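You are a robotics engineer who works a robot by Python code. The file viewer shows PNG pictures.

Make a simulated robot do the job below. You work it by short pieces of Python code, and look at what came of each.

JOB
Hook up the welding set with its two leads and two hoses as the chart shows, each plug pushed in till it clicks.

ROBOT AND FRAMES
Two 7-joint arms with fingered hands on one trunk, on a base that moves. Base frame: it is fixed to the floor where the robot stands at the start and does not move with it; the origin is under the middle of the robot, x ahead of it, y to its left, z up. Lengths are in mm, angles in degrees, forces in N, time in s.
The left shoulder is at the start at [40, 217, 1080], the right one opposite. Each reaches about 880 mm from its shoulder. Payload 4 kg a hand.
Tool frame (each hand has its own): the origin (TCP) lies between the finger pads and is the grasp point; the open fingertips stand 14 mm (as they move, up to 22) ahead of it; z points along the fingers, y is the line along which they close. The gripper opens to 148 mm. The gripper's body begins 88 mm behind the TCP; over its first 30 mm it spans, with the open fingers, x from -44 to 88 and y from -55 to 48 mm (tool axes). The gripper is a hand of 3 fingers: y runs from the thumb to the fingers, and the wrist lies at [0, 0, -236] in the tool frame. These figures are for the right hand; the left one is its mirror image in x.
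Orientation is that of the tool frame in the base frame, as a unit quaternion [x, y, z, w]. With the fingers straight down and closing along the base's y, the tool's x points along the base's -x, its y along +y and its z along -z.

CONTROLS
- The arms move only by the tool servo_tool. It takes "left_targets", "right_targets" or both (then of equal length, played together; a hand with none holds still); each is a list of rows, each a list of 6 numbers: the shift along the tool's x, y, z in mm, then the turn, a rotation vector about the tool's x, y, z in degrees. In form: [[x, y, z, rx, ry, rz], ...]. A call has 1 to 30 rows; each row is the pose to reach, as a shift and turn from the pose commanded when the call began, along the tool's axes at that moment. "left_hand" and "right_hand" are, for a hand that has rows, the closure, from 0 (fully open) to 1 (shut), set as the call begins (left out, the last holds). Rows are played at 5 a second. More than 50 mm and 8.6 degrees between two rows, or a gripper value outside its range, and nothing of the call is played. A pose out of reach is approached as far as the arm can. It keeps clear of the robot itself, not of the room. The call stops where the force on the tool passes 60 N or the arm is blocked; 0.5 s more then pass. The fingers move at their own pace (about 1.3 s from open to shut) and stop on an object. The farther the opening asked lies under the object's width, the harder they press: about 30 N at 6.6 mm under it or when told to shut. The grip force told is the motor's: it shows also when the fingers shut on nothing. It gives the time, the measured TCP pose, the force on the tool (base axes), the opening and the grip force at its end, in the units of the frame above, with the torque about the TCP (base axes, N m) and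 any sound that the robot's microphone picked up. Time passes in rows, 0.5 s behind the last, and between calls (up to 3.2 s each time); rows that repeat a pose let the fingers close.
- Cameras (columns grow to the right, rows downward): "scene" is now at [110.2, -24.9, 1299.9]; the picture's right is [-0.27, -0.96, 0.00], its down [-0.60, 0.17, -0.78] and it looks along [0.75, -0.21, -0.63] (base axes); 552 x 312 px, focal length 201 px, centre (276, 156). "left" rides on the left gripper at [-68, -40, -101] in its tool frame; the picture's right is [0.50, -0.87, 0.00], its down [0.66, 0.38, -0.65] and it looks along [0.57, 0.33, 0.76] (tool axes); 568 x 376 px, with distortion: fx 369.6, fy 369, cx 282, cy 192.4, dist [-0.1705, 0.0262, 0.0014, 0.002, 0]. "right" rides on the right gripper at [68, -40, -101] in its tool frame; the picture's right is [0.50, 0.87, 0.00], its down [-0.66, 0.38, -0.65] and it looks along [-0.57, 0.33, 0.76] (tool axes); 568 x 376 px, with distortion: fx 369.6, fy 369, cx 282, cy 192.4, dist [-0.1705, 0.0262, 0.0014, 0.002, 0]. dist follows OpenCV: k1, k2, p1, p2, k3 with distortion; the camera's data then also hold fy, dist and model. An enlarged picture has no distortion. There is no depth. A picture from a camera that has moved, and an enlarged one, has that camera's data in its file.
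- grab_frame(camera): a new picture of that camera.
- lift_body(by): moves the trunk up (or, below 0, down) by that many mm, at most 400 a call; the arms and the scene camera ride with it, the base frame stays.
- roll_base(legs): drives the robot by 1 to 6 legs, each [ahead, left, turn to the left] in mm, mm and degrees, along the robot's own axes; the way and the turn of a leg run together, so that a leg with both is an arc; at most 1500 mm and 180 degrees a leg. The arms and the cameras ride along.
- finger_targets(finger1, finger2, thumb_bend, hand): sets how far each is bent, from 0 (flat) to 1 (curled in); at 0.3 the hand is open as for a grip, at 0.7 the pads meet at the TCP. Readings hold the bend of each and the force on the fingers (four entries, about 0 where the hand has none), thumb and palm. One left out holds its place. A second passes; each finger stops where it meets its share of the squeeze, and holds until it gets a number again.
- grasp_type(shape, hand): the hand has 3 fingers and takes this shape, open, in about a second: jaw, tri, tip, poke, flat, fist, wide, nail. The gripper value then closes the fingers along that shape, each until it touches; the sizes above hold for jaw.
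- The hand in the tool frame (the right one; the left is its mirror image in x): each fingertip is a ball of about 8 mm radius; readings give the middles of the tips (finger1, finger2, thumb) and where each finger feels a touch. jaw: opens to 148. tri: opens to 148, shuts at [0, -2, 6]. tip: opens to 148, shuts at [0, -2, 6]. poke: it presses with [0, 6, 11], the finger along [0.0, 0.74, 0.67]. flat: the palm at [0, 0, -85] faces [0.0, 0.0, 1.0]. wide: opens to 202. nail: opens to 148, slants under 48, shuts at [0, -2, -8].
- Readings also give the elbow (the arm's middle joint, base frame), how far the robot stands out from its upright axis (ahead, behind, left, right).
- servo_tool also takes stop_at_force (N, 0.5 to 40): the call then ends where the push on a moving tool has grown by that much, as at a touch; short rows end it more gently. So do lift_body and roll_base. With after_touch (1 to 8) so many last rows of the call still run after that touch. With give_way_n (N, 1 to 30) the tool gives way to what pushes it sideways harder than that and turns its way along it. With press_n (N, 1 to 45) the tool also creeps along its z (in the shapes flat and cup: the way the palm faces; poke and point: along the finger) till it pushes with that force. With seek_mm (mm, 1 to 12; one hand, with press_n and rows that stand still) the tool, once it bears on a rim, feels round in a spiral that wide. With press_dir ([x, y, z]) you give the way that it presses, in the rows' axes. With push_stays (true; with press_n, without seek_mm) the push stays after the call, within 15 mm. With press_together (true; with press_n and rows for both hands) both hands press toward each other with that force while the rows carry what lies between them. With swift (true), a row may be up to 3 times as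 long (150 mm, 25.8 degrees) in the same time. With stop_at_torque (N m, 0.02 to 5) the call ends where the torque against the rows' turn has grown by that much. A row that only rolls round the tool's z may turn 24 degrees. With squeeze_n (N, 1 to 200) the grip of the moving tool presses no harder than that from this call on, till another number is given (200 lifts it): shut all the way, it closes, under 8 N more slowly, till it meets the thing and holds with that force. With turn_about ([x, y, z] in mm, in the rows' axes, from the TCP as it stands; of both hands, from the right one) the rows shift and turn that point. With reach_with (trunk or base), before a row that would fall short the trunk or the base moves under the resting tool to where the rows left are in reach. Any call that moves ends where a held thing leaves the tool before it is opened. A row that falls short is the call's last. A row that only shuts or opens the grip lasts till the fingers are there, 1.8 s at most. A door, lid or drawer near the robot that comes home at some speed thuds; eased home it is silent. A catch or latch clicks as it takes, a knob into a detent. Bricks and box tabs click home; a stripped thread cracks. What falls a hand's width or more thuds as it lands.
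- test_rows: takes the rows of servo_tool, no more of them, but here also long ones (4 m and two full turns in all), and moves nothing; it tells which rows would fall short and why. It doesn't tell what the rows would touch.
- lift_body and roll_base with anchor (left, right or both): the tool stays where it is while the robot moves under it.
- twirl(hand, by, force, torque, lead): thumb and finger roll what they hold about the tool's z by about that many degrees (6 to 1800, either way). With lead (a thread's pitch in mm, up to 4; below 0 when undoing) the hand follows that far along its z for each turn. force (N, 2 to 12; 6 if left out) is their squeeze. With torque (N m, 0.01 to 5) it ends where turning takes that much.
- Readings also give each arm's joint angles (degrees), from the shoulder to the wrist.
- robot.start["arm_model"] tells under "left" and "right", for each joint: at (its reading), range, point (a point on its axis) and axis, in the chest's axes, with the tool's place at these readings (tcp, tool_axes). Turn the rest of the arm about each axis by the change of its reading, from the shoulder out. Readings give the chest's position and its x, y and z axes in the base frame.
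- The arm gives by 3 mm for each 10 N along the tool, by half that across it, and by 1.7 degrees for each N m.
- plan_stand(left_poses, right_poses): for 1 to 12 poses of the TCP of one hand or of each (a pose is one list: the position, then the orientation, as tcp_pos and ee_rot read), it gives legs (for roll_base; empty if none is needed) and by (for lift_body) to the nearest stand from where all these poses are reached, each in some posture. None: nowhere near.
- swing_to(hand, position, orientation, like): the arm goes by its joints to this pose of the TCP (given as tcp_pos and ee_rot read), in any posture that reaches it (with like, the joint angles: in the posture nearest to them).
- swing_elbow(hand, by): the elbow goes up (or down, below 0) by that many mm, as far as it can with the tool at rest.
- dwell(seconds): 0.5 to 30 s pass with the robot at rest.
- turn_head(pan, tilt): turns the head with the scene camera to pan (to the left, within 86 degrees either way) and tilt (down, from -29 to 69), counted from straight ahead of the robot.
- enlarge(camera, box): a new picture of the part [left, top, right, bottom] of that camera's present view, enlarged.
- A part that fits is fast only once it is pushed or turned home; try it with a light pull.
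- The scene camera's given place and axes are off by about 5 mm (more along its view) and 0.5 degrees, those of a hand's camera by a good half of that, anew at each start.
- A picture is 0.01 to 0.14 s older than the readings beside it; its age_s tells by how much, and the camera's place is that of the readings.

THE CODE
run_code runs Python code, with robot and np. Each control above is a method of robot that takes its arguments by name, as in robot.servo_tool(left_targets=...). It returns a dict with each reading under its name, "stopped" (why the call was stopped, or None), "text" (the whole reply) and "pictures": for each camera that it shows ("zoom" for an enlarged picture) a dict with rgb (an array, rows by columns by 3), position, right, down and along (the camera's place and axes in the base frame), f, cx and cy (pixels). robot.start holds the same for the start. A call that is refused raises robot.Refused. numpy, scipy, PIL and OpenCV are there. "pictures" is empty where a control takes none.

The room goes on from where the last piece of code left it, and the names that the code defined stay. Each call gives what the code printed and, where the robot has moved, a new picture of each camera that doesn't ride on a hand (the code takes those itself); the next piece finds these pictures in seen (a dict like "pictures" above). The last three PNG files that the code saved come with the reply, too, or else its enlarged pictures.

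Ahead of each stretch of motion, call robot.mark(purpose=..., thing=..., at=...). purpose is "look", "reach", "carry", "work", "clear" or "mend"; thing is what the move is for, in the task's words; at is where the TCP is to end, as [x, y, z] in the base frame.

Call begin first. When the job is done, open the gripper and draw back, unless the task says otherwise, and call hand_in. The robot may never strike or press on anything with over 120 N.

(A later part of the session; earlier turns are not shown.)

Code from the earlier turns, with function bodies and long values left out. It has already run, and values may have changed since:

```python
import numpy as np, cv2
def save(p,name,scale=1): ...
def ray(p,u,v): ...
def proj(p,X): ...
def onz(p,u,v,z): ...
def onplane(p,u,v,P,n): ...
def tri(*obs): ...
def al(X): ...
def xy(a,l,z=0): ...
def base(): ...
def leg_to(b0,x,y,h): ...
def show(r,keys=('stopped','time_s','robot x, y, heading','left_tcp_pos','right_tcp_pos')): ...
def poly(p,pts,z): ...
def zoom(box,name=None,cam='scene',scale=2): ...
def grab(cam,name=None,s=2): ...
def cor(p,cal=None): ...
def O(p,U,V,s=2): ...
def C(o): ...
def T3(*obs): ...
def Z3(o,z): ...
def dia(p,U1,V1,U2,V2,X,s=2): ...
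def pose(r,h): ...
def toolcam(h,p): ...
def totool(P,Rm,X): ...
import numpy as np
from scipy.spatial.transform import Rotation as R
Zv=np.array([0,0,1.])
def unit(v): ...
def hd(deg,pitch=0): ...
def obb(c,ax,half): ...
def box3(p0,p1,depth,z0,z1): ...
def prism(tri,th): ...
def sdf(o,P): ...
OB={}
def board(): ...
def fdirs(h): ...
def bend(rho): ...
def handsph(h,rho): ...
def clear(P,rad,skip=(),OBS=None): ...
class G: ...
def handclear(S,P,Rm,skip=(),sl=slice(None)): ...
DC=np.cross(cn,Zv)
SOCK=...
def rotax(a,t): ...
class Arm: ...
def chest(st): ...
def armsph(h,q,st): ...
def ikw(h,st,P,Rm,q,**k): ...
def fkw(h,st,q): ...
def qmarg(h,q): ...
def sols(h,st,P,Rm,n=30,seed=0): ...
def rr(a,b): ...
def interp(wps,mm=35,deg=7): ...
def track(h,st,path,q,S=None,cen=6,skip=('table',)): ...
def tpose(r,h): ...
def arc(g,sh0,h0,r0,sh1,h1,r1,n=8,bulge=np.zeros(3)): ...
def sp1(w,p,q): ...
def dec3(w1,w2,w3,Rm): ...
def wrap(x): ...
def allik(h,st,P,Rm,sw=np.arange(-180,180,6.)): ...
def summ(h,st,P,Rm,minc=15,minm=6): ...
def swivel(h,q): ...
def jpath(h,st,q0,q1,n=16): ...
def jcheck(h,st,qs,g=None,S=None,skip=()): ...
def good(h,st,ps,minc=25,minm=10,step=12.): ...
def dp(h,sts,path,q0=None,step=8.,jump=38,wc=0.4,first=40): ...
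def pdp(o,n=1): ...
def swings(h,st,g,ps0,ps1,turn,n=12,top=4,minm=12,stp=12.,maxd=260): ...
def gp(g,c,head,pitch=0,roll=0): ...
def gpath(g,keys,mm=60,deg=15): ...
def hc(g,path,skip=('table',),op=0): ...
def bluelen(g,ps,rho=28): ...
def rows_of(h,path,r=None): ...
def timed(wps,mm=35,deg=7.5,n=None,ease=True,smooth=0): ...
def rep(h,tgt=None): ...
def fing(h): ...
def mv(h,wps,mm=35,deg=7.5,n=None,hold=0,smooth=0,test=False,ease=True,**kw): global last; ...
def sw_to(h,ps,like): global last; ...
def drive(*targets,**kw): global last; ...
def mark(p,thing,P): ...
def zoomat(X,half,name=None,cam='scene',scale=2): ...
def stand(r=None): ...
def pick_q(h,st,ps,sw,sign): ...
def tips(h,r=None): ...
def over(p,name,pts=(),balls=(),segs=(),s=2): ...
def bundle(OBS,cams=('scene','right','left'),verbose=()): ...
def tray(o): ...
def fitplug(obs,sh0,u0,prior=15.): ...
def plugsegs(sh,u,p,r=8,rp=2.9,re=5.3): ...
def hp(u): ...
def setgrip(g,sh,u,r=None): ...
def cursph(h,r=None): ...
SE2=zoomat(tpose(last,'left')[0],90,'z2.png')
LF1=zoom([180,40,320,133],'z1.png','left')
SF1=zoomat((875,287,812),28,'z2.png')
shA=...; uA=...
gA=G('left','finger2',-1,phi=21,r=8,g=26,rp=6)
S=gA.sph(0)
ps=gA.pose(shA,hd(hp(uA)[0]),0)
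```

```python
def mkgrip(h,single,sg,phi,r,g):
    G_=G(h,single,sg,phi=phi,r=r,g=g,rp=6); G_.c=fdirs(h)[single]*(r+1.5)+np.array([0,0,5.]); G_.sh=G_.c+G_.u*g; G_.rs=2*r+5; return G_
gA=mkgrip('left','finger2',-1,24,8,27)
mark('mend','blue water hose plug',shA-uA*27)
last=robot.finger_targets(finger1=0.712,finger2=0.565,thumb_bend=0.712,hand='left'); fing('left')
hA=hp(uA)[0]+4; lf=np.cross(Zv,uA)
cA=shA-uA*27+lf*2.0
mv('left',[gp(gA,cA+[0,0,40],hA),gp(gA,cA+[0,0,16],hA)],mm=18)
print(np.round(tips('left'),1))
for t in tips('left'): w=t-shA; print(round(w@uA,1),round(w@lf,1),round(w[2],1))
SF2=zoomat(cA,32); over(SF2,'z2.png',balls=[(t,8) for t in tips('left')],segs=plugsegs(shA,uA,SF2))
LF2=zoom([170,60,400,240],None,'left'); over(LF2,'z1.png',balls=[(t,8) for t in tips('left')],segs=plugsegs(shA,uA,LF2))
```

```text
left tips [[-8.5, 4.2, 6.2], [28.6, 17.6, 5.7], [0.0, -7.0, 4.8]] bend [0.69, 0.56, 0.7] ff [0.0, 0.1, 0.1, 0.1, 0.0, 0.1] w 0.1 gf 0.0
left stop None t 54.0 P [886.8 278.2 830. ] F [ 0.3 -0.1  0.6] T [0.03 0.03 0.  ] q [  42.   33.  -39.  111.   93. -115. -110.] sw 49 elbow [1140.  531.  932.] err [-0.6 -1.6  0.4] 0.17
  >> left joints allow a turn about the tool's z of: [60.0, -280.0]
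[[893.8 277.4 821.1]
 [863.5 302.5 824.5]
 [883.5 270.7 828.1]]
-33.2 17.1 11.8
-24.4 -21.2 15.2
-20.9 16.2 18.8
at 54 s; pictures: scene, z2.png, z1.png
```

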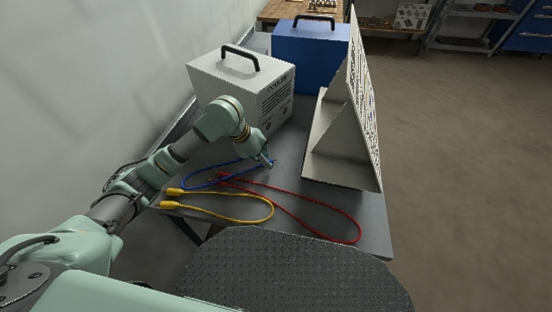

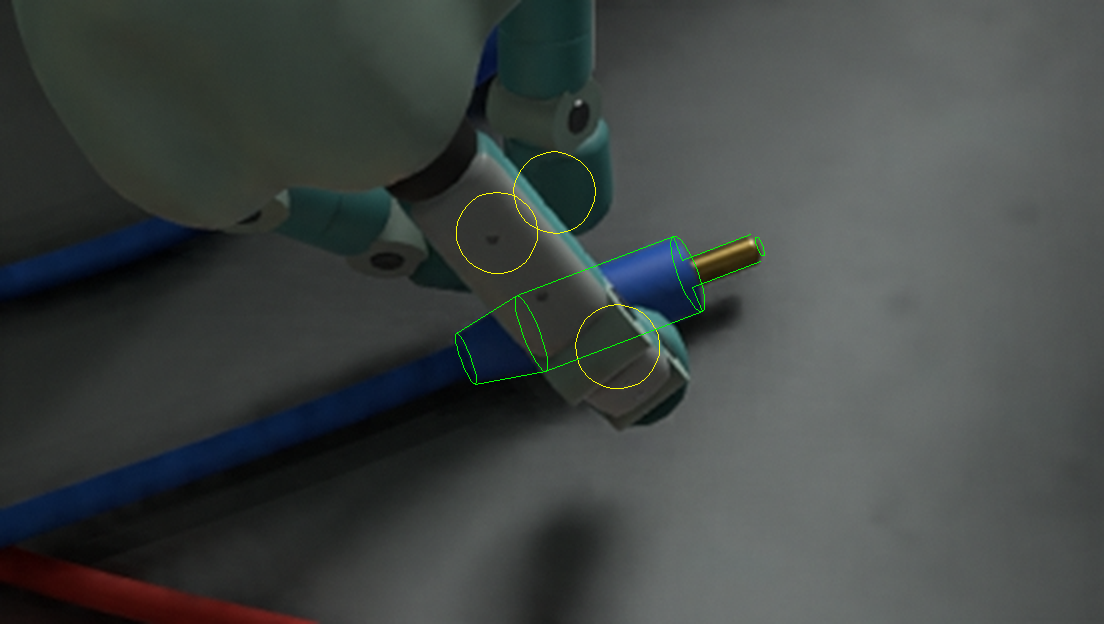

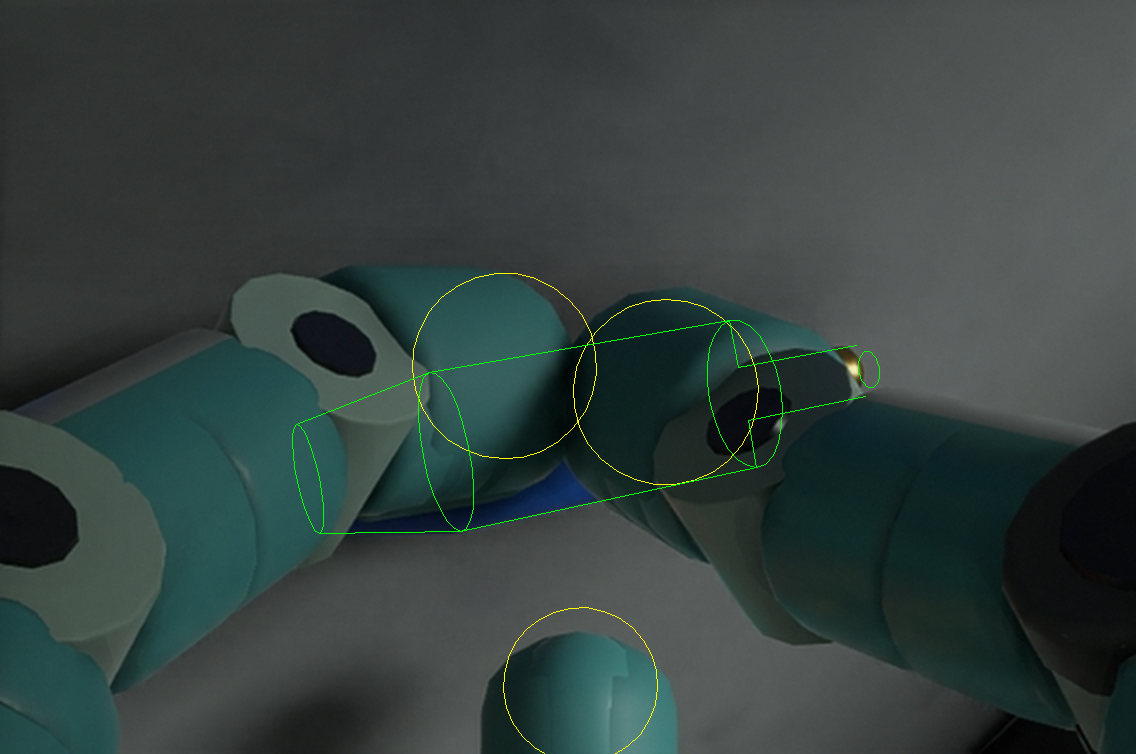

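```python
mv('left',[gp(gA,cA+[0,0,24],hA)],n=2,hold=3,left_hand=1.0,squeeze_n=30); fing('left')
last=robot.finger_targets(finger2=0.565,hand='left'); fing('left')
for t in tips('left'): w=t-shA; print(round(w@uA,1),round(w@lf,1),round(w[2],1))
```

```text
left stop None t 55.6 P [889.5 281.2 837.6] F [ 0.5  1.1 -0.5] T [-0.01  0.02  0.03] q [  43.   33.  -39.  111.   94. -116. -109.] sw 50 elbow [1142.  530.  934.] err [ 2.1  1.4 -0. ] 0.14
  >> left_mean force: [0.2, 0.05, -0.04]
  >> right_mean force: [0.02, -0.04, 0.41]
  >> left joints allow a turn about the tool's z of: [60.0, -280.0]
left tips [[-6.6, 4.9, 7.7], [10.9, 5.8, 6.5], [-0.6, -5.6, 6.2]] bend [0.69, 0.67, 0.7] ff [0.0, 0.1, 0.0, 0.0, 0.1, 0.0] w 0.1 gf 0.0
left tips [[-6.6, 4.9, 7.7], [28.0, 15.8, 6.1], [-0.6, -5.6, 6.2]] bend [0.69, 0.57, 0.7] ff [0.0, 0.1, 0.0, 0.1, 0.0, 0.1] w 0.1 gf 0.1
-36.0 14.5 18.2
-27.1 -20.3 22.9
-25.6 15.3 24.5
at 57 s; pictures: scene
```

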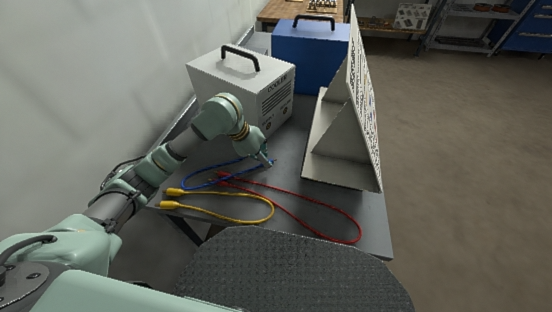

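```python
def tiprel(h,sh,u,Pose=None):
    lf=unit(np.cross(Zv,u)); up=np.cross(u,lf); P,Rm=Pose or tpose(last,h)
    return np.array([[(P+Rm@np.array(t)-sh)@v for v in (u,lf,up)] for t in last[h+'_fingertips']]).round(1)
ps=gp(gA,cA+[0,0,3.2]+lf*1.0,hA,0,-6); print(tiprel('left',shA,uA,ps))
mv('left',[(ps[0]+[0,0,6],ps[1]),(ps[0]-[0,0,1.5],ps[1])],mm=4,deg=2,hold=1,stop_at_force=2.5); fing('left'); print(tiprel('left',shA,uA))
```

```text
[[-33.7  15.8  -0.9]
 [-24.7 -19.3  -0.1]
 [-23.2  16.    5.3]]
left stop stopped in row 8 (left hand): the force on the tool changed by as much as was asked; the commanded pose now lies on the row's line, as far along as the tool got t 58.7 P [885.4 280.4 820.2] F [-0.   0.3  0.3] T [-0.03 -0.01 -0.01] q [  40.   32.  -41.  114.   85. -115. -110.] sw 49 elbow [1135.  536.  923.] err [-2.2  1.   3.9] 0.08
  >> left joints allow a turn about the tool's z of: [60.0, -280.0]
  >> stopped in row 8 (left hand): the force on the tool changed by as much as was asked; the commanded pose now lies on the row's line, as far along as the tool got
left tips [[-6.8, 4.0, 8.0], [28.8, 16.7, 5.5], [-0.6, -5.6, 6.2]] bend [0.69, 0.56, 0.7] ff [0.0, 0.0, 0.0, 0.0, 0.0, 0.0] w 0.1 gf 0.1
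[[-31.9  14.4   1.6]
 [-24.1 -22.7   2.6]
 [-22.1  13.8   7.7]]
at 59 s; pictures: scene
```

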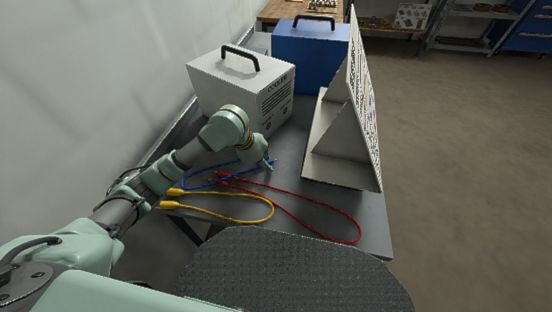

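```python
P,Rm=tpose(last,'left')
mv('left',[(P+lf*1.0-uA*1.0+[0,0,-1.8],Rm)],n=1,hold=2); fing('left'); print(tiprel('left',shA,uA))
last=robot.finger_targets(finger2=0.72,hand='left'); rep('left'); fing('left'); print(tiprel('left',shA,uA))
```

```text
left stop None t 59.4 P [885.9 280.6 819.7] F [0.2 0.3 4.4] T [-0.01  0.05 -0.05] q [  40.   32.  -40.  114.   85. -115. -110.] sw 49 elbow [1135.  538.  920.] err [-0.9  0.3  1.3] 0.13
  >> left_mean force: [-0.03, 0.05, 3.52]
  >> left_touch: [-, [25.8, 20.1, 15.7], -]
  >> right_mean force: [0.14, 0.23, -0.02]
  >> left joints allow a turn about the tool's z of: [60.0, -280.0]
left tips [[-6.8, 4.0, 8.0], [28.8, 16.7, 5.5], [-0.6, -5.6, 6.2]] bend [0.69, 0.56, 0.7] ff [0.0, 1.9, 0.1, 0.0, 0.0, 0.0] w 0.1 gf 0.6
[[-32.3  14.5   1.1]
 [-24.6 -22.5   2.2]
 [-22.5  14.    7.2]]
left stop None t 60.3 P [884.6 282.2 819.1] F [-1.   3.   5.6] T [ 0.13  0.13 -0.06] q [  40.   32.  -40.  114.   85. -115. -110.] sw 49 elbow [1133.  537.  925.] 
  >> left_mean force: [-0.11, 1.64, 5.63]
  >> left_touch: [-, [21.5, 14.3, 16.7], -]
  >> right_mean force: [-0.12, 0.11, -0.29]
left tips [[-6.8, 4.0, 8.0], [23.8, 11.9, 9.3], [-0.6, -5.6, 6.2]] bend [0.69, 0.59, 0.7] ff [0.0, 6.7, 0.0, 0.0, 0.0, 0.0] w 0.1 gf 3.4
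[[-32.3  12.4   0.4]
 [-22.1 -17.6  -0.3]
 [-22.5  11.8   6.6]]
at 60 s; pictures: scene
```

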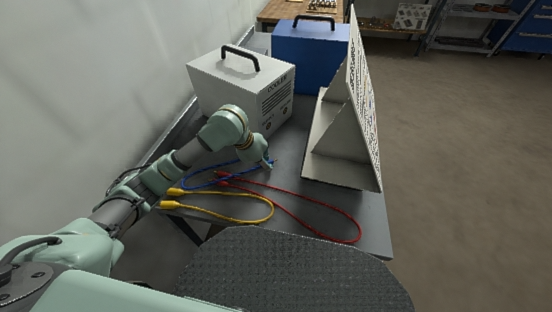

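```python
P,Rm=tpose(last,'left')
mv('left',[(P+[0,0,2.5],Rm)],n=1,hold=3); fing('left'); print(tiprel('left',shA,uA))
SF3=zoomat(cA,28); over(SF3,'z2.png',balls=[(t,8) for t in tips('left')],segs=plugsegs(shA,uA,SF3))
LF3=zoom([190,90,400,230],None,'left'); over(LF3,'z1.png',balls=[(t,8) for t in tips('left')],segs=plugsegs(shA,uA,LF3))
```

```text
left stop None t 61.3 P [885.5 280.  820.1] F [-0.9  0.7  2.2] T [ 0.07  0.08 -0.02] q [  40.   32.  -41.  114.   85. -115. -110.] sw 49 elbow [1138.  536.  924.] err [ 1.  -2.2 -1.5] 0.49
  >> left_mean force: [-0.68, 1.22, 2.15]
  >> left_touch: [-, [19.7, 13.6, 15.7], -]
  >> right_mean force: [0.13, -0.08, 0.09]
  >> left joints allow a turn about the tool's z of: [60.0, -280.0]
left tips [[-6.8, 4.0, 8.0], [22.6, 12.1, 7.9], [-0.6, -5.6, 6.2]] bend [0.69, 0.59, 0.7] ff [0.0, 3.4, 0.0, 0.1, 0.1, 0.0] w 0.1 gf 1.4
[[-31.7  14.7   1.5]
 [-22.7 -14.4   1.6]
 [-21.9  14.2   7.6]]
at 61 s; pictures: scene, z2.png, z1.png
```

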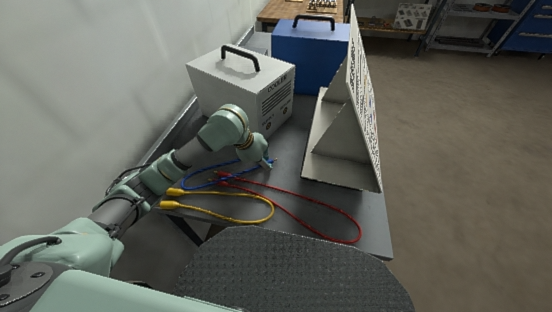

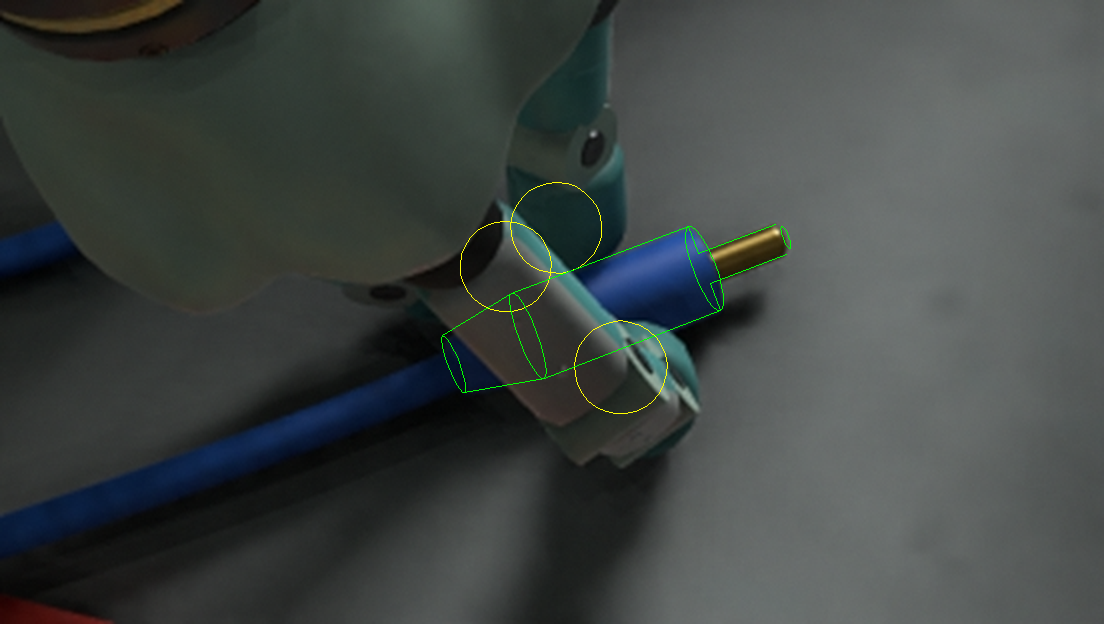

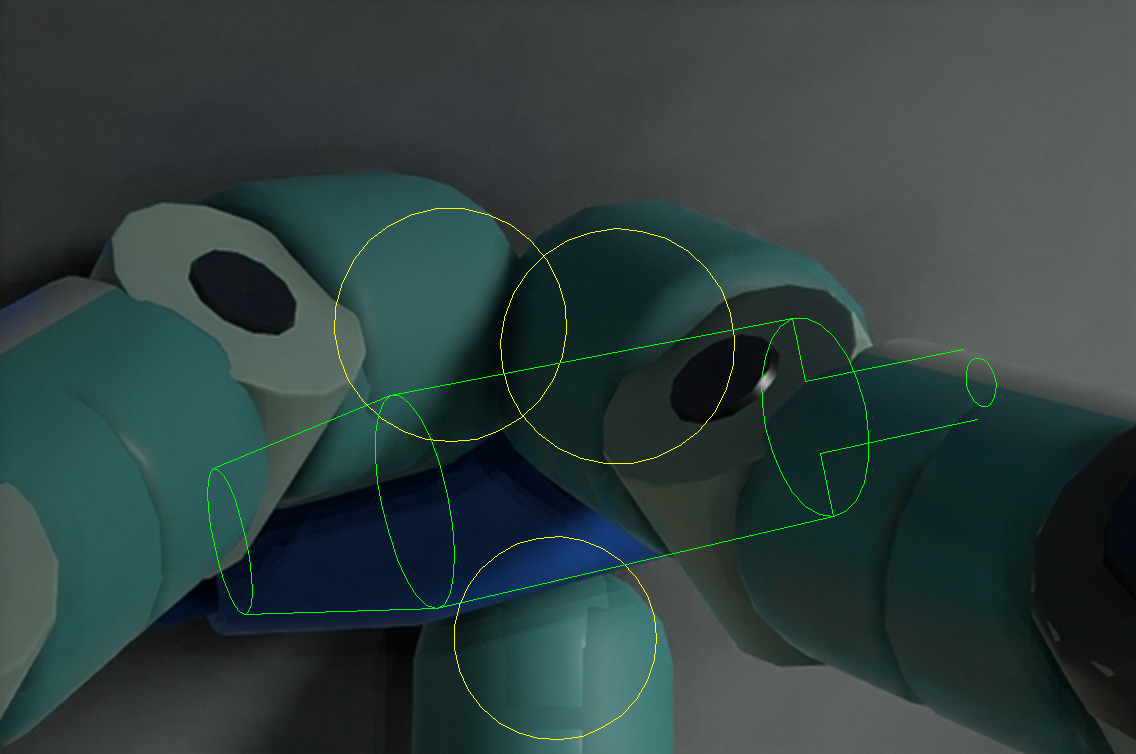

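```python
def rot_about(ps,pt,axis,deg):
    Q=R.from_rotvec(unit(axis)*np.radians(deg)).as_matrix(); return (pt+Q@(ps[0]-pt),Q@ps[1])
ps=rot_about(tpose(last,'left'),tips('left')[0],uA,-4.5); print(tiprel('left',shA,uA,ps))
mv('left',[ps],n=1,hold=2,squeeze_n=30); fing('left'); print(tiprel('left',shA,uA))
last=robot.finger_targets(finger2=0.75,hand='left'); rep('left'); fing('left'); print(tiprel('left',shA,uA))
```

```text
[[-31.7  14.7   1.5]
 [-22.7 -14.3   3.8]
 [-21.9  14.7   7.6]]
left stop None t 62.5 P [886.8 279.4 821.8] F [0.3 0.6 2.7] T [ 0.04  0.06 -0.04] q [  41.   32.  -40.  111.   90. -114. -111.] sw 49 elbow [1139.  534.  930.] err [ 0.8 -0.   1.4] 0.12
  >> left_mean force: [0.48, 0.49, 1.09]
  >> left_touch: [-, [17.1, 11.1, 15.6], -]
  >> right_mean force: [0.07, 0.02, 0.1]
  >> left joints allow a turn about the tool's z of: [60.0, -280.0]
left tips [[-8.0, 4.1, 7.2], [20.7, 10.9, 12.0], [0.3, -5.7, 7.4]] bend [0.68, 0.6, 0.7] ff [0.0, 5.1, 0.0, 0.0, 0.0, 0.0] w 0.1 gf 2.5
[[-33.3  16.1   3.3]
 [-21.8 -11.4   1.6]
 [-21.5  14.5   8. ]]
left stop None t 63.4 P [886.9 279.2 819.6] F [-0.1 -1.1  0.1] T [ 0.01 -0.03  0.  ] q [  41.   32.  -40.  111.   90. -114. -111.] sw 49 elbow [1139.  534.  930.] 
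  >> left_mean force: [-0.24, 0.06, 1.22]
  >> left_touch: [[-3.4, 3.5, 7.8], [13.8, 7.0, 10.9], [0.9, -2.3, 9.3]]
  >> right_mean force: [-0.1, -0.02, -0.07]
left tips [[-8.9, 3.2, 8.0], [18.8, 9.8, 9.1], [0.6, -7.1, 6.6]] bend [0.68, 0.61, 0.7] ff [4.5, 6.5, 0.0, 0.0, 5.5, 0.0] w 0.1 gf 7.9
[[-32.8  17.6   0.5]
 [-23.   -9.1   2. ]
 [-20.6  15.2   7.1]]
at 63 s; pictures: scene
```

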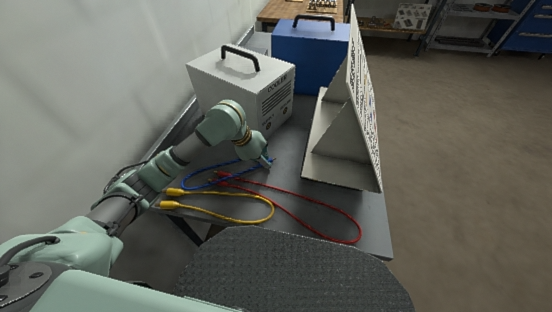

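```python
last=robot.dwell(seconds=0.8); rep('left'); fing('left'); print(tiprel('left',shA,uA))
SF3=zoomat(cA,28); over(SF3,'z2.png',balls=[(t,8) for t in tips('left')],segs=plugsegs(shA,uA,SF3))
LF3=zoom([190,90,400,230],None,'left'); over(LF3,'z1.png',balls=[(t,8) for t in tips('left')],segs=plugsegs(shA,uA,LF3))
```

```text
left stop None t 64.2 P [886.8 279.3 819.7] F [-0.  -0.2  0.8] T [ 0.04  0.01 -0.01] q [  41.   32.  -40.  111.   90. -114. -111.] sw 49 elbow [1139.  534.  930.] 
  >> left_mean force: [0.2, 0.11, 0.66]
  >> left_touch: [[-3.5, 3.7, 8.4], [13.6, 8.1, 11.5], [1.6, -3.0, 9.5]]
  >> right_mean force: [0.07, -0.26, 0.01]
left tips [[-8.9, 3.2, 8.0], [18.8, 9.8, 9.1], [0.6, -7.1, 6.6]] bend [0.68, 0.61, 0.7] ff [4.7, 6.5, 0.0, 0.0, 5.5, 0.0] w 0.1 gf 8.4
[[-32.8  17.5   0.6]
 [-23.1  -9.2   2.1]
 [-20.6  15.1   7.2]]
at 64 s; pictures: scene, z2.png, z1.png
```

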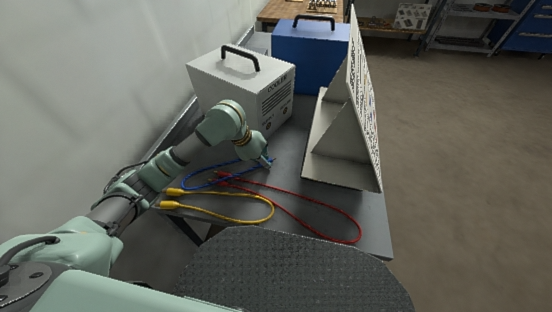

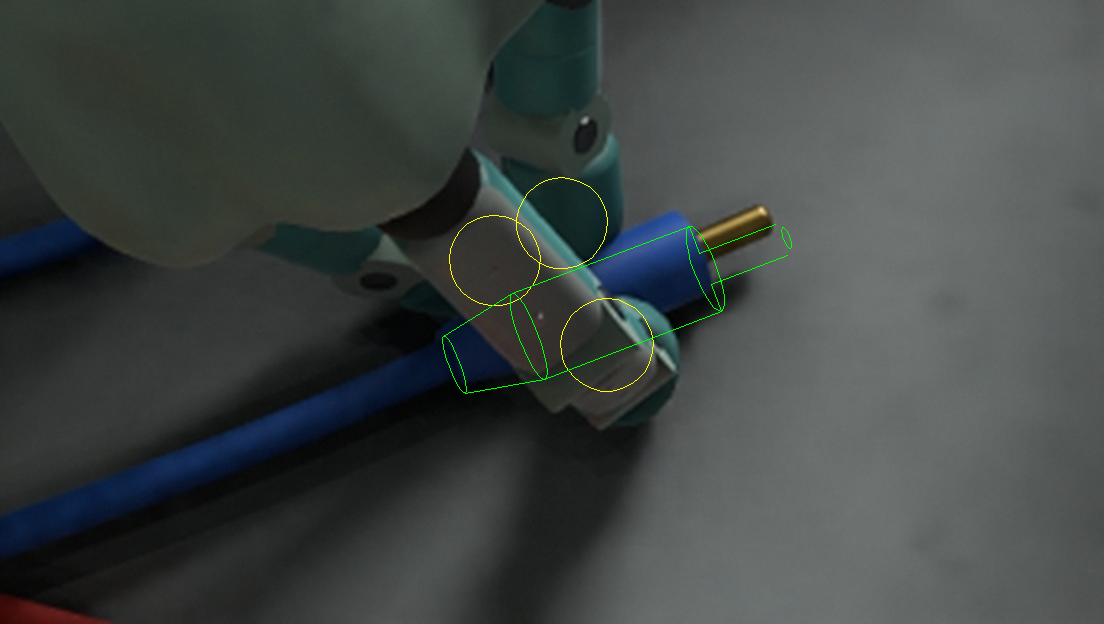

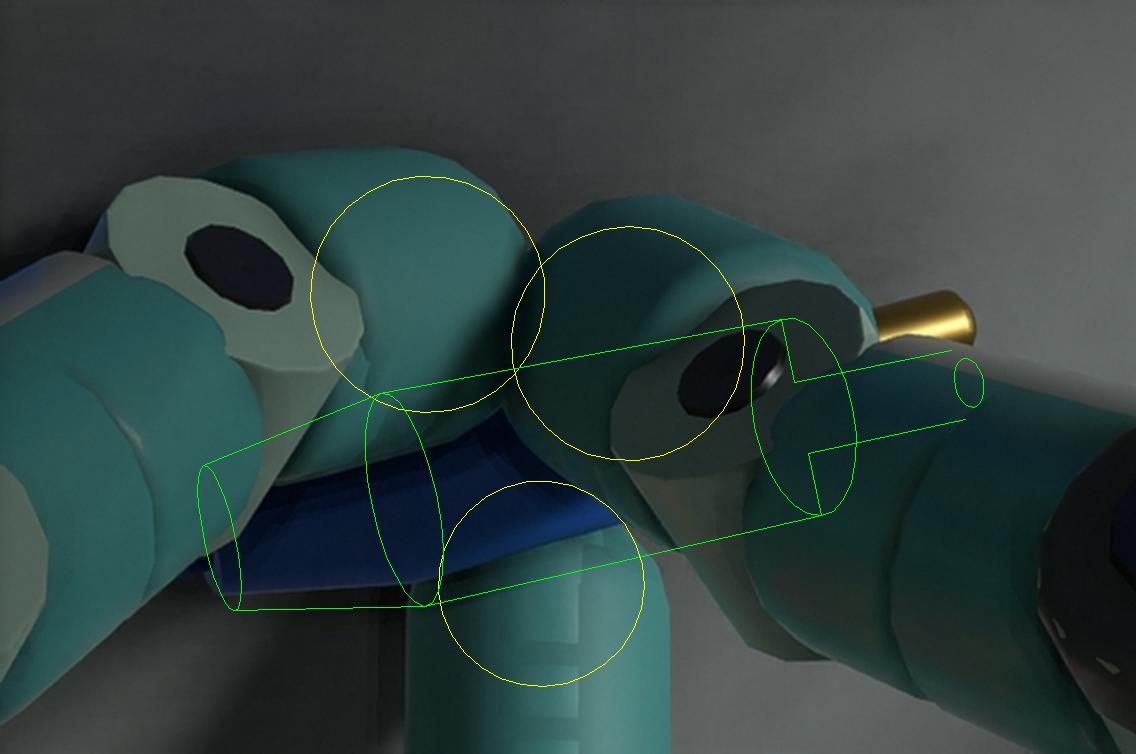

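```python
def brass(p,box=None):
    a=p['rgb'].astype(float); m=(a[...,0]>1.25*a[...,2]+12)&(a[...,1]>1.1*a[...,2]+5)&(a[...,0]>a[...,1])&(a[...,1]>0.55*a[...,0])
    if box is not None: mm=np.zeros_like(m); mm[box[1]//2:box[3]//2,box[0]//2:box[2]//2]=1; m&=mm
    n,lab,stt,cen=cv2.connectedComponentsWithStats(m.astype(np.uint8))
    if n<2: return None
    i=1+stt[1:,4].argmax(); return (stt[i,:4]*2).tolist(),int(stt[i,4]),(cen[i]*2).round(1)
print(brass(LF3))
P,Rm=tpose(last,'left')
mv('left',[(P+[0,0,15],Rm)],n=3,hold=1); fing('left')
Z=zoom([190,90,400,230],'z1.png','left'); print(brass(Z))
if not last['stopped']:
    last=robot.dwell(seconds=2.5); rep('left'); fing('left'); Z=zoom([190,90,400,230],'z2.png','left'); print(brass(Z))
```

```text
([876, 292, 100, 52], 943, array([927.8, 318.5]))
left stop None t 65.2 P [886.9 278.7 835.2] F [ 0.3 -0.1 -1. ] T [ 0.01 -0.04  0.01] q [  43.   33.  -41.  112.   92. -115. -109.] sw 50 elbow [1145.  528.  940.] err [ 0.1 -0.6  0.5] 0.20
  >> left_touch: [[-4.1, 4.2, 7.6], [13.7, 6.5, 10.9], [1.7, -3.5, 10.0]]
  >> left joints allow a turn about the tool's z of: [60.0, -280.0]
left tips [[-8.9, 3.2, 8.0], [18.8, 9.8, 9.1], [0.6, -7.1, 6.6]] bend [0.68, 0.61, 0.7] ff [4.6, 6.1, 0.0, 0.0, 4.8, 0.0] w 0.1 gf 7.6
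([876, 290, 96, 52], 939, array([925.1, 317.2]))
left stop None t 67.7 P [887.1 278.7 835.3] F [ 0.3 -0.3 -0.5] T [0.01 0.01 0.03] q [  43.   33.  -40.  112.   92. -115. -109.] sw 50 elbow [1145.  528.  940.] 
  >> left_mean force: [-0.15, -0.02, -0.37]
  >> left_touch: [[-3.9, 4.1, 7.8], [13.8, 6.6, 10.6], [1.5, -2.9, 10.0]]
  >> right_mean force: [-0.22, 0.1, -0.09]
left tips [[-8.9, 3.2, 8.0], [18.8, 9.8, 9.1], [0.6, -7.1, 6.6]] bend [0.68, 0.61, 0.7] ff [4.6, 6.2, 0.0, 0.0, 4.8, 0.1] w 0.1 gf 8.0
([876, 290, 96, 54], 944, array([924.9, 317.5]))
at 68 s; pictures: scene, z1.png, z2.png
```

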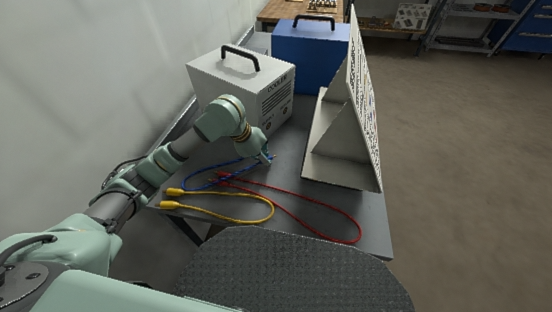

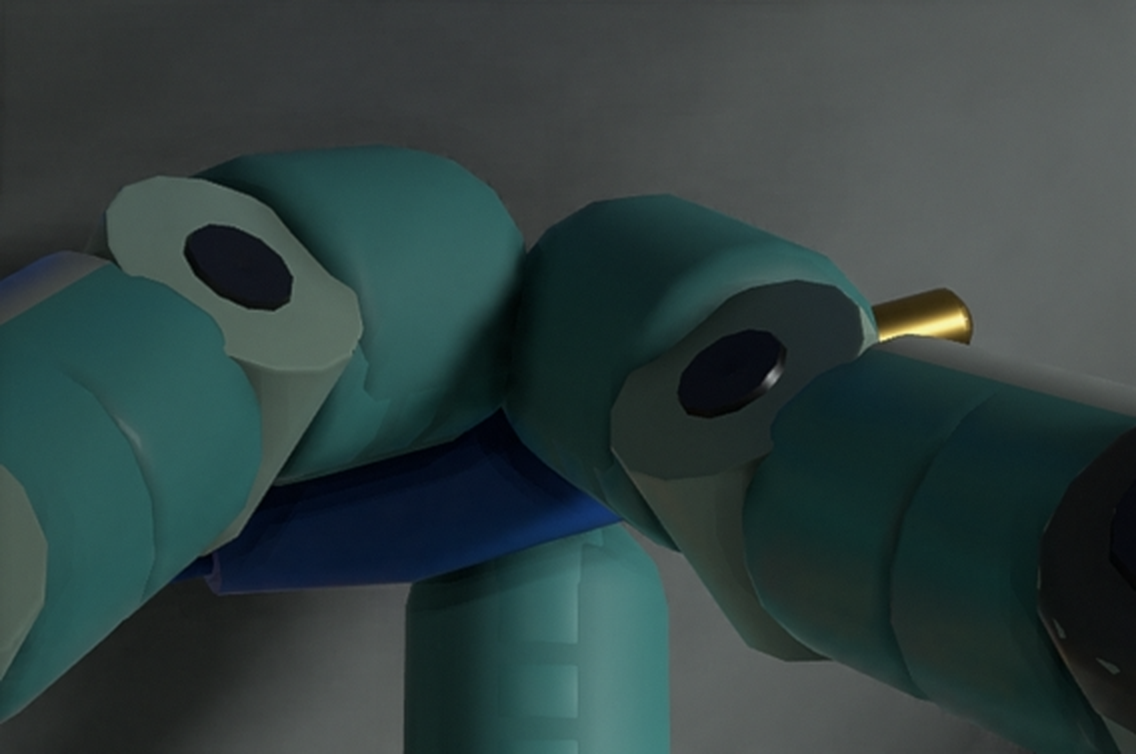

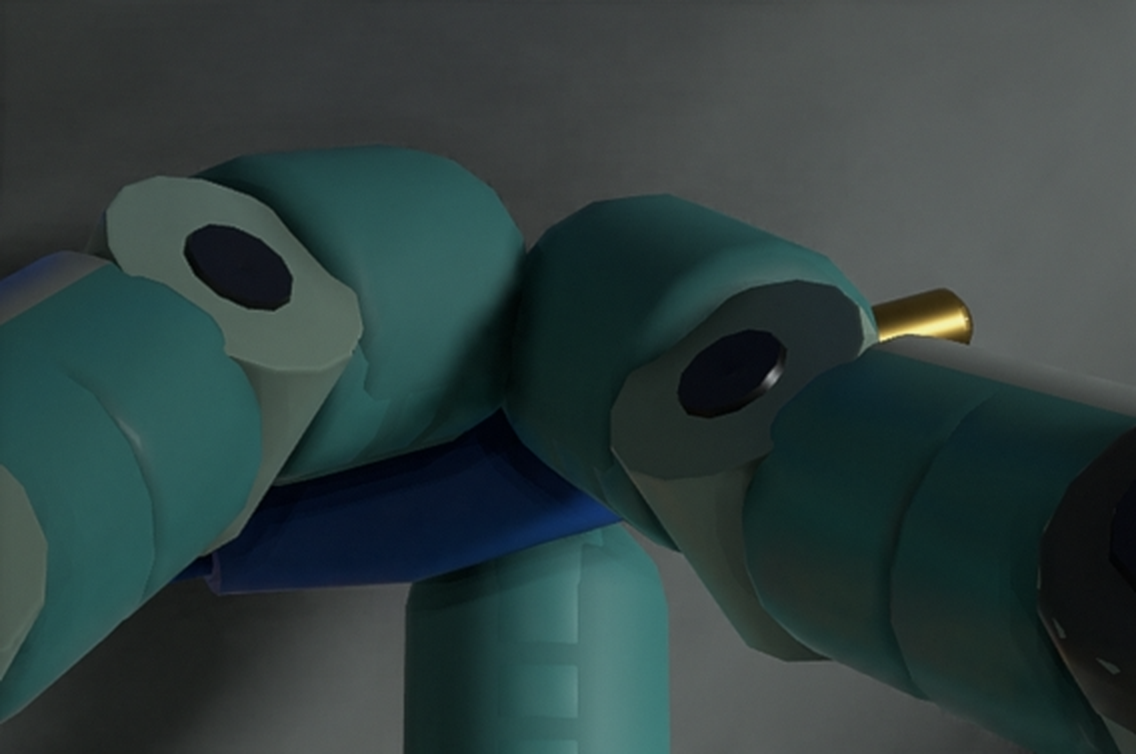

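```python
last=robot.finger_targets(finger2=0.9,hand='left'); rep('left'); fing('left'); Z=zoom([190,90,400,230],'z2.png','left'); print(brass(Z))
```

```text
left stop None t 68.6 P [887.  278.6 835.3] F [-1.5  0.4 -0.5] T [-0.01  0.01  0.  ] q [  43.   33.  -40.  112.   92. -115. -109.] sw 50 elbow [1145.  528.  940.] 
  >> left_mean force: [0.08, -0.26, -0.34]
  >> left_touch: [[-4.4, 3.9, 8.3], [12.9, 7.5, 10.9], [2.1, -2.7, 10.0]]
  >> right_mean force: [-0.33, 0.07, -0.33]
left tips [[-8.9, 3.2, 8.0], [17.7, 9.5, 9.7], [0.6, -7.1, 6.6]] bend [0.68, 0.62, 0.7] ff [5.1, 8.2, 0.0, 0.1, 6.3, 0.0] w 0.1 gf 9.7
([878, 296, 94, 46], 729, array([924.9, 319.2]))
at 69 s; pictures: scene, z2.png
```

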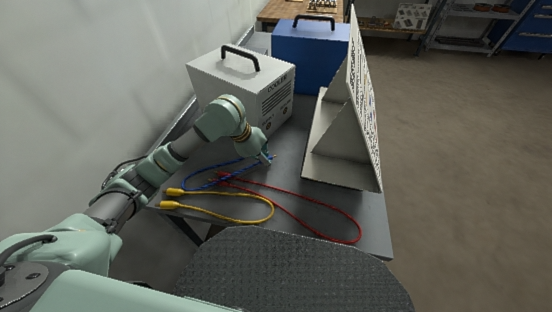

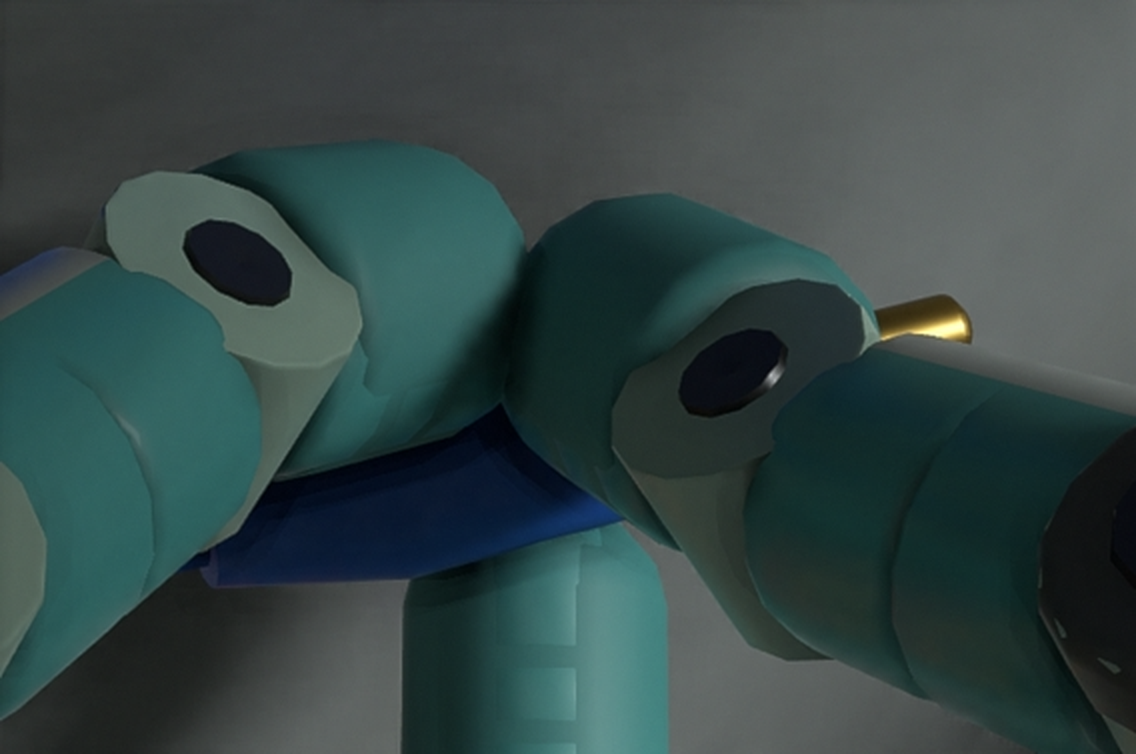

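```python
mark('carry','blue water hose plug to COOLER SUPPLY',SOCK['SUPPLY'][0]-DC*30)
P,Rm=tpose(last,'left')
mv('left',[(P+[-10,-5,40],Rm),(P+[-42,-30,85],Rm)],mm=18,hold=1,squeeze_n=200); fing('left')
LG1=zoom([190,90,400,230],'z1.png','left'); print(brass(LG1))
SG1=zoomat((950,320,830),115,'z2.png')
LG0=grab('left','l.png')
```

```text
left stop stopped in row 9 (left hand): the held thing left the tool; the commanded pose is now the measured one t 71.0 P [845.  250.8 920.2] F [-0.5 -1.  -0.3] T [-0.03  0.02  0.01] q [  59.   28.  -46.  107.  104. -122.  -97.] sw 52 elbow [1111.  465. 1004.] err [ 0.   2.2 -0.1] 0.00
  >> left joints allow a turn about the tool's z of: [90.0, -270.0]
  >> heard: thud
  >> stopped in row 9 (left hand): the held thing left the tool; the commanded pose is now the measured one
left tips [[-6.7, 5.4, 7.1], [7.9, 4.1, 5.3], [0.2, -5.8, 7.5]] bend [0.69, 0.7, 0.7] ff [0.0, 0.0, 0.1, 0.1, 0.0, 0.0] w 0.1 gf 0.0
None
at 71 s; pictures: scene, z1.png, z2.png, l.png
```

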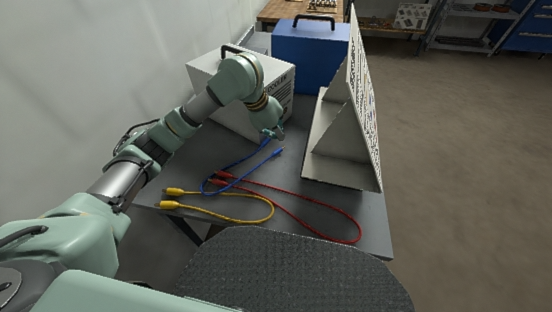

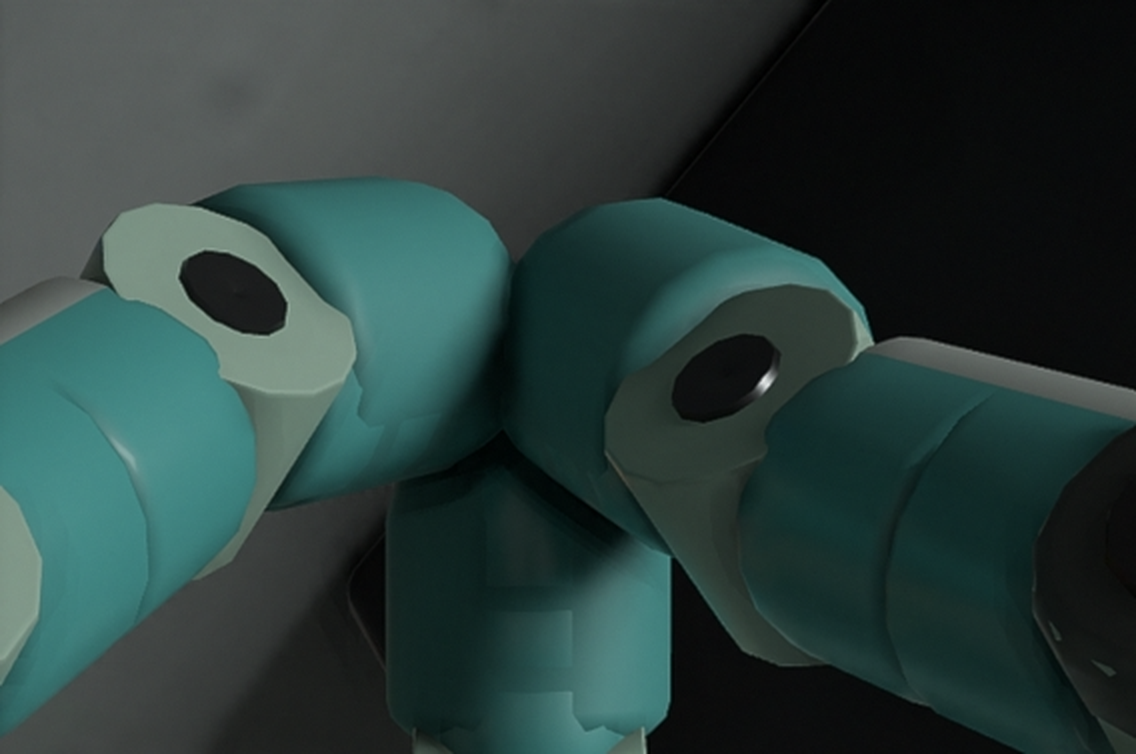

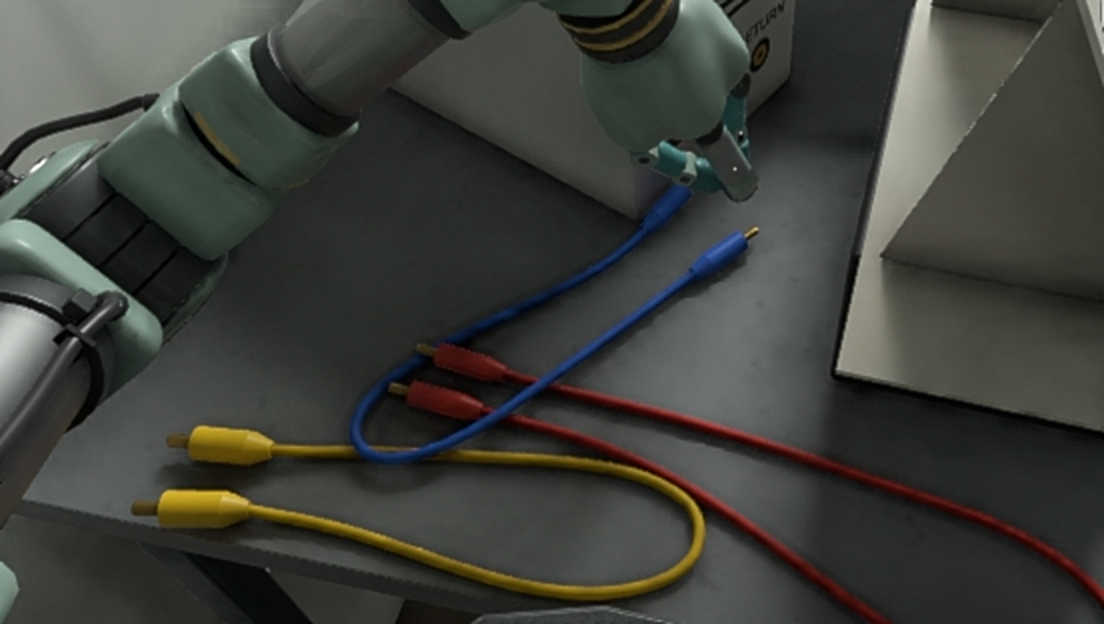

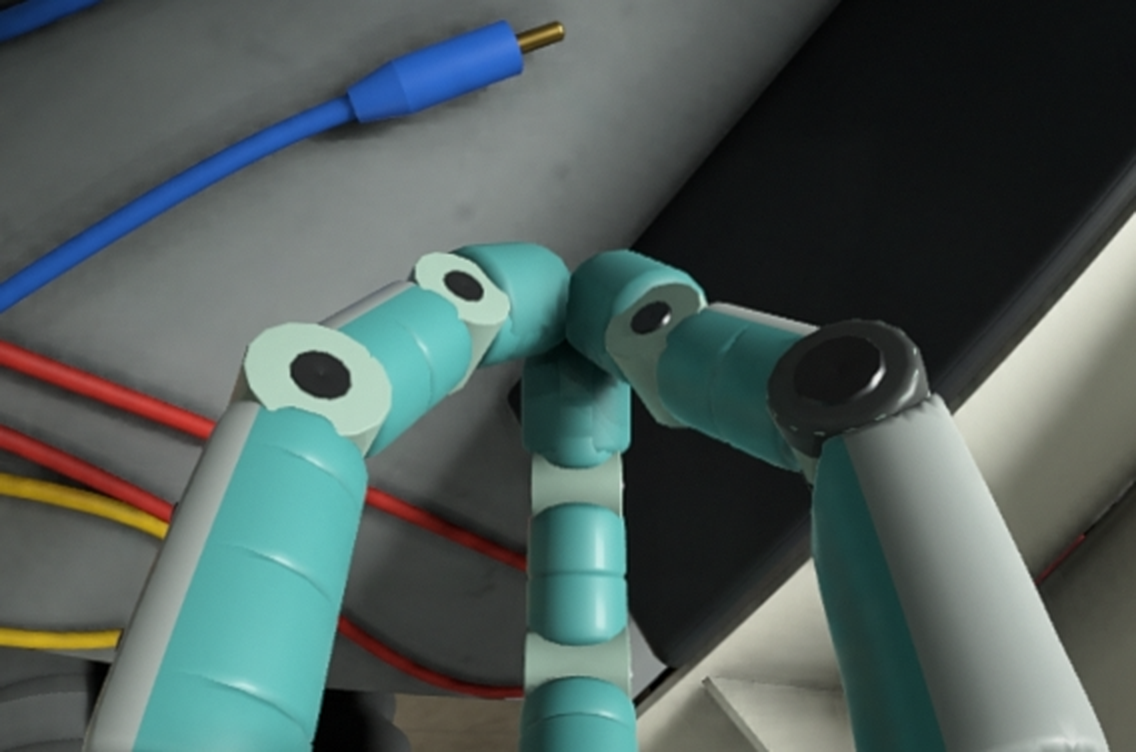

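```python
LG2=zoom([160,0,300,93],'z1.png','left')
SG2=zoomat((865,225,812),36,'z2.png')
SG3=zoomat((1020,380,812),45,'z3.png')
def mk2(h,single,sg,phi,g,off=6.5,rp=11.5,rs=19.5,yaw=0):
    G_=G(h,single,sg,phi=phi,r=8,g=g,rp=rp); sd=fdirs(h)[single]; G_.c=sd*off+np.array([0,0,8.]); G_.u=unit(G_.u+sd*np.tan(np.radians(yaw))); G_.sh=G_.c+G_.u*g; G_.rs=rs; return G_
for phi,gg in ((10,39),(13,39),(15,38)):
    g=mk2('left','thumb_bend',1,phi,gg,yaw=7); S=g.sph(0)
    for sk in ('SUPPLY','RETURN'):
        print(phi,gg,sk,[(ro,handclear(S,*g.pose(SOCK[sk][0],DC,ro),skip=[k for k in OB if k!='cooler'])[0],handclear(S,*g.pose(SOCK[sk][0]-DC*20,DC,ro),skip=['cooler'])) for ro in (-15,0,15,30)])
```

```text
10 39 SUPPLY [(-15, 5.2, (20.8, 'torch', 6)), (0, 5.2, (27.9, 'chartbase', 32)), (15, 5.2, (25.2, 'torch', 32)), (30, 5.2, (27.6, 'torch', 32))]
10 39 RETURN [(-15, 5.0, (-14.4, 'torch', 5)), (0, 5.0, (-8.7, 'torch', 5)), (15, 5.0, (-2.4, 'torch', 5)), (30, 5.0, (-12.0, 'torch', 32))]
13 39 SUPPLY [(-15, 7.9, (16.2, 'torch', 21)), (0, 7.9, (20.7, 'chartbase', 32)), (15, 7.9, (18.0, 'torch', 32)), (30, 7.9, (21.7, 'torch', 32))]
13 39 RETURN [(-15, 7.7, (-17.0, 'torch', 5)), (0, 7.7, (-11.5, 'torch', 5)), (15, 7.7, (-6.5, 'chartbase', 32)), (30, 7.7, (-17.8, 'torch', 32))]
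15 38 SUPPLY [(-15, 8.7, (13.6, 'torch', 21)), (0, 8.7, (16.6, 'chartbase', 32)), (15, 8.7, (14.2, 'torch', 32)), (30, 8.7, (18.8, 'torch', 32))]
15 38 RETURN [(-15, 8.5, (-21.5, 'ribR', 31)), (0, 8.5, (-12.5, 'torch', 5)), (15, 8.5, (-10.2, 'chartbase', 32)), (30, 8.5, (-20.7, 'torch', 32))]
at 71 s; pictures: z1.png, z2.png, z3.png
```

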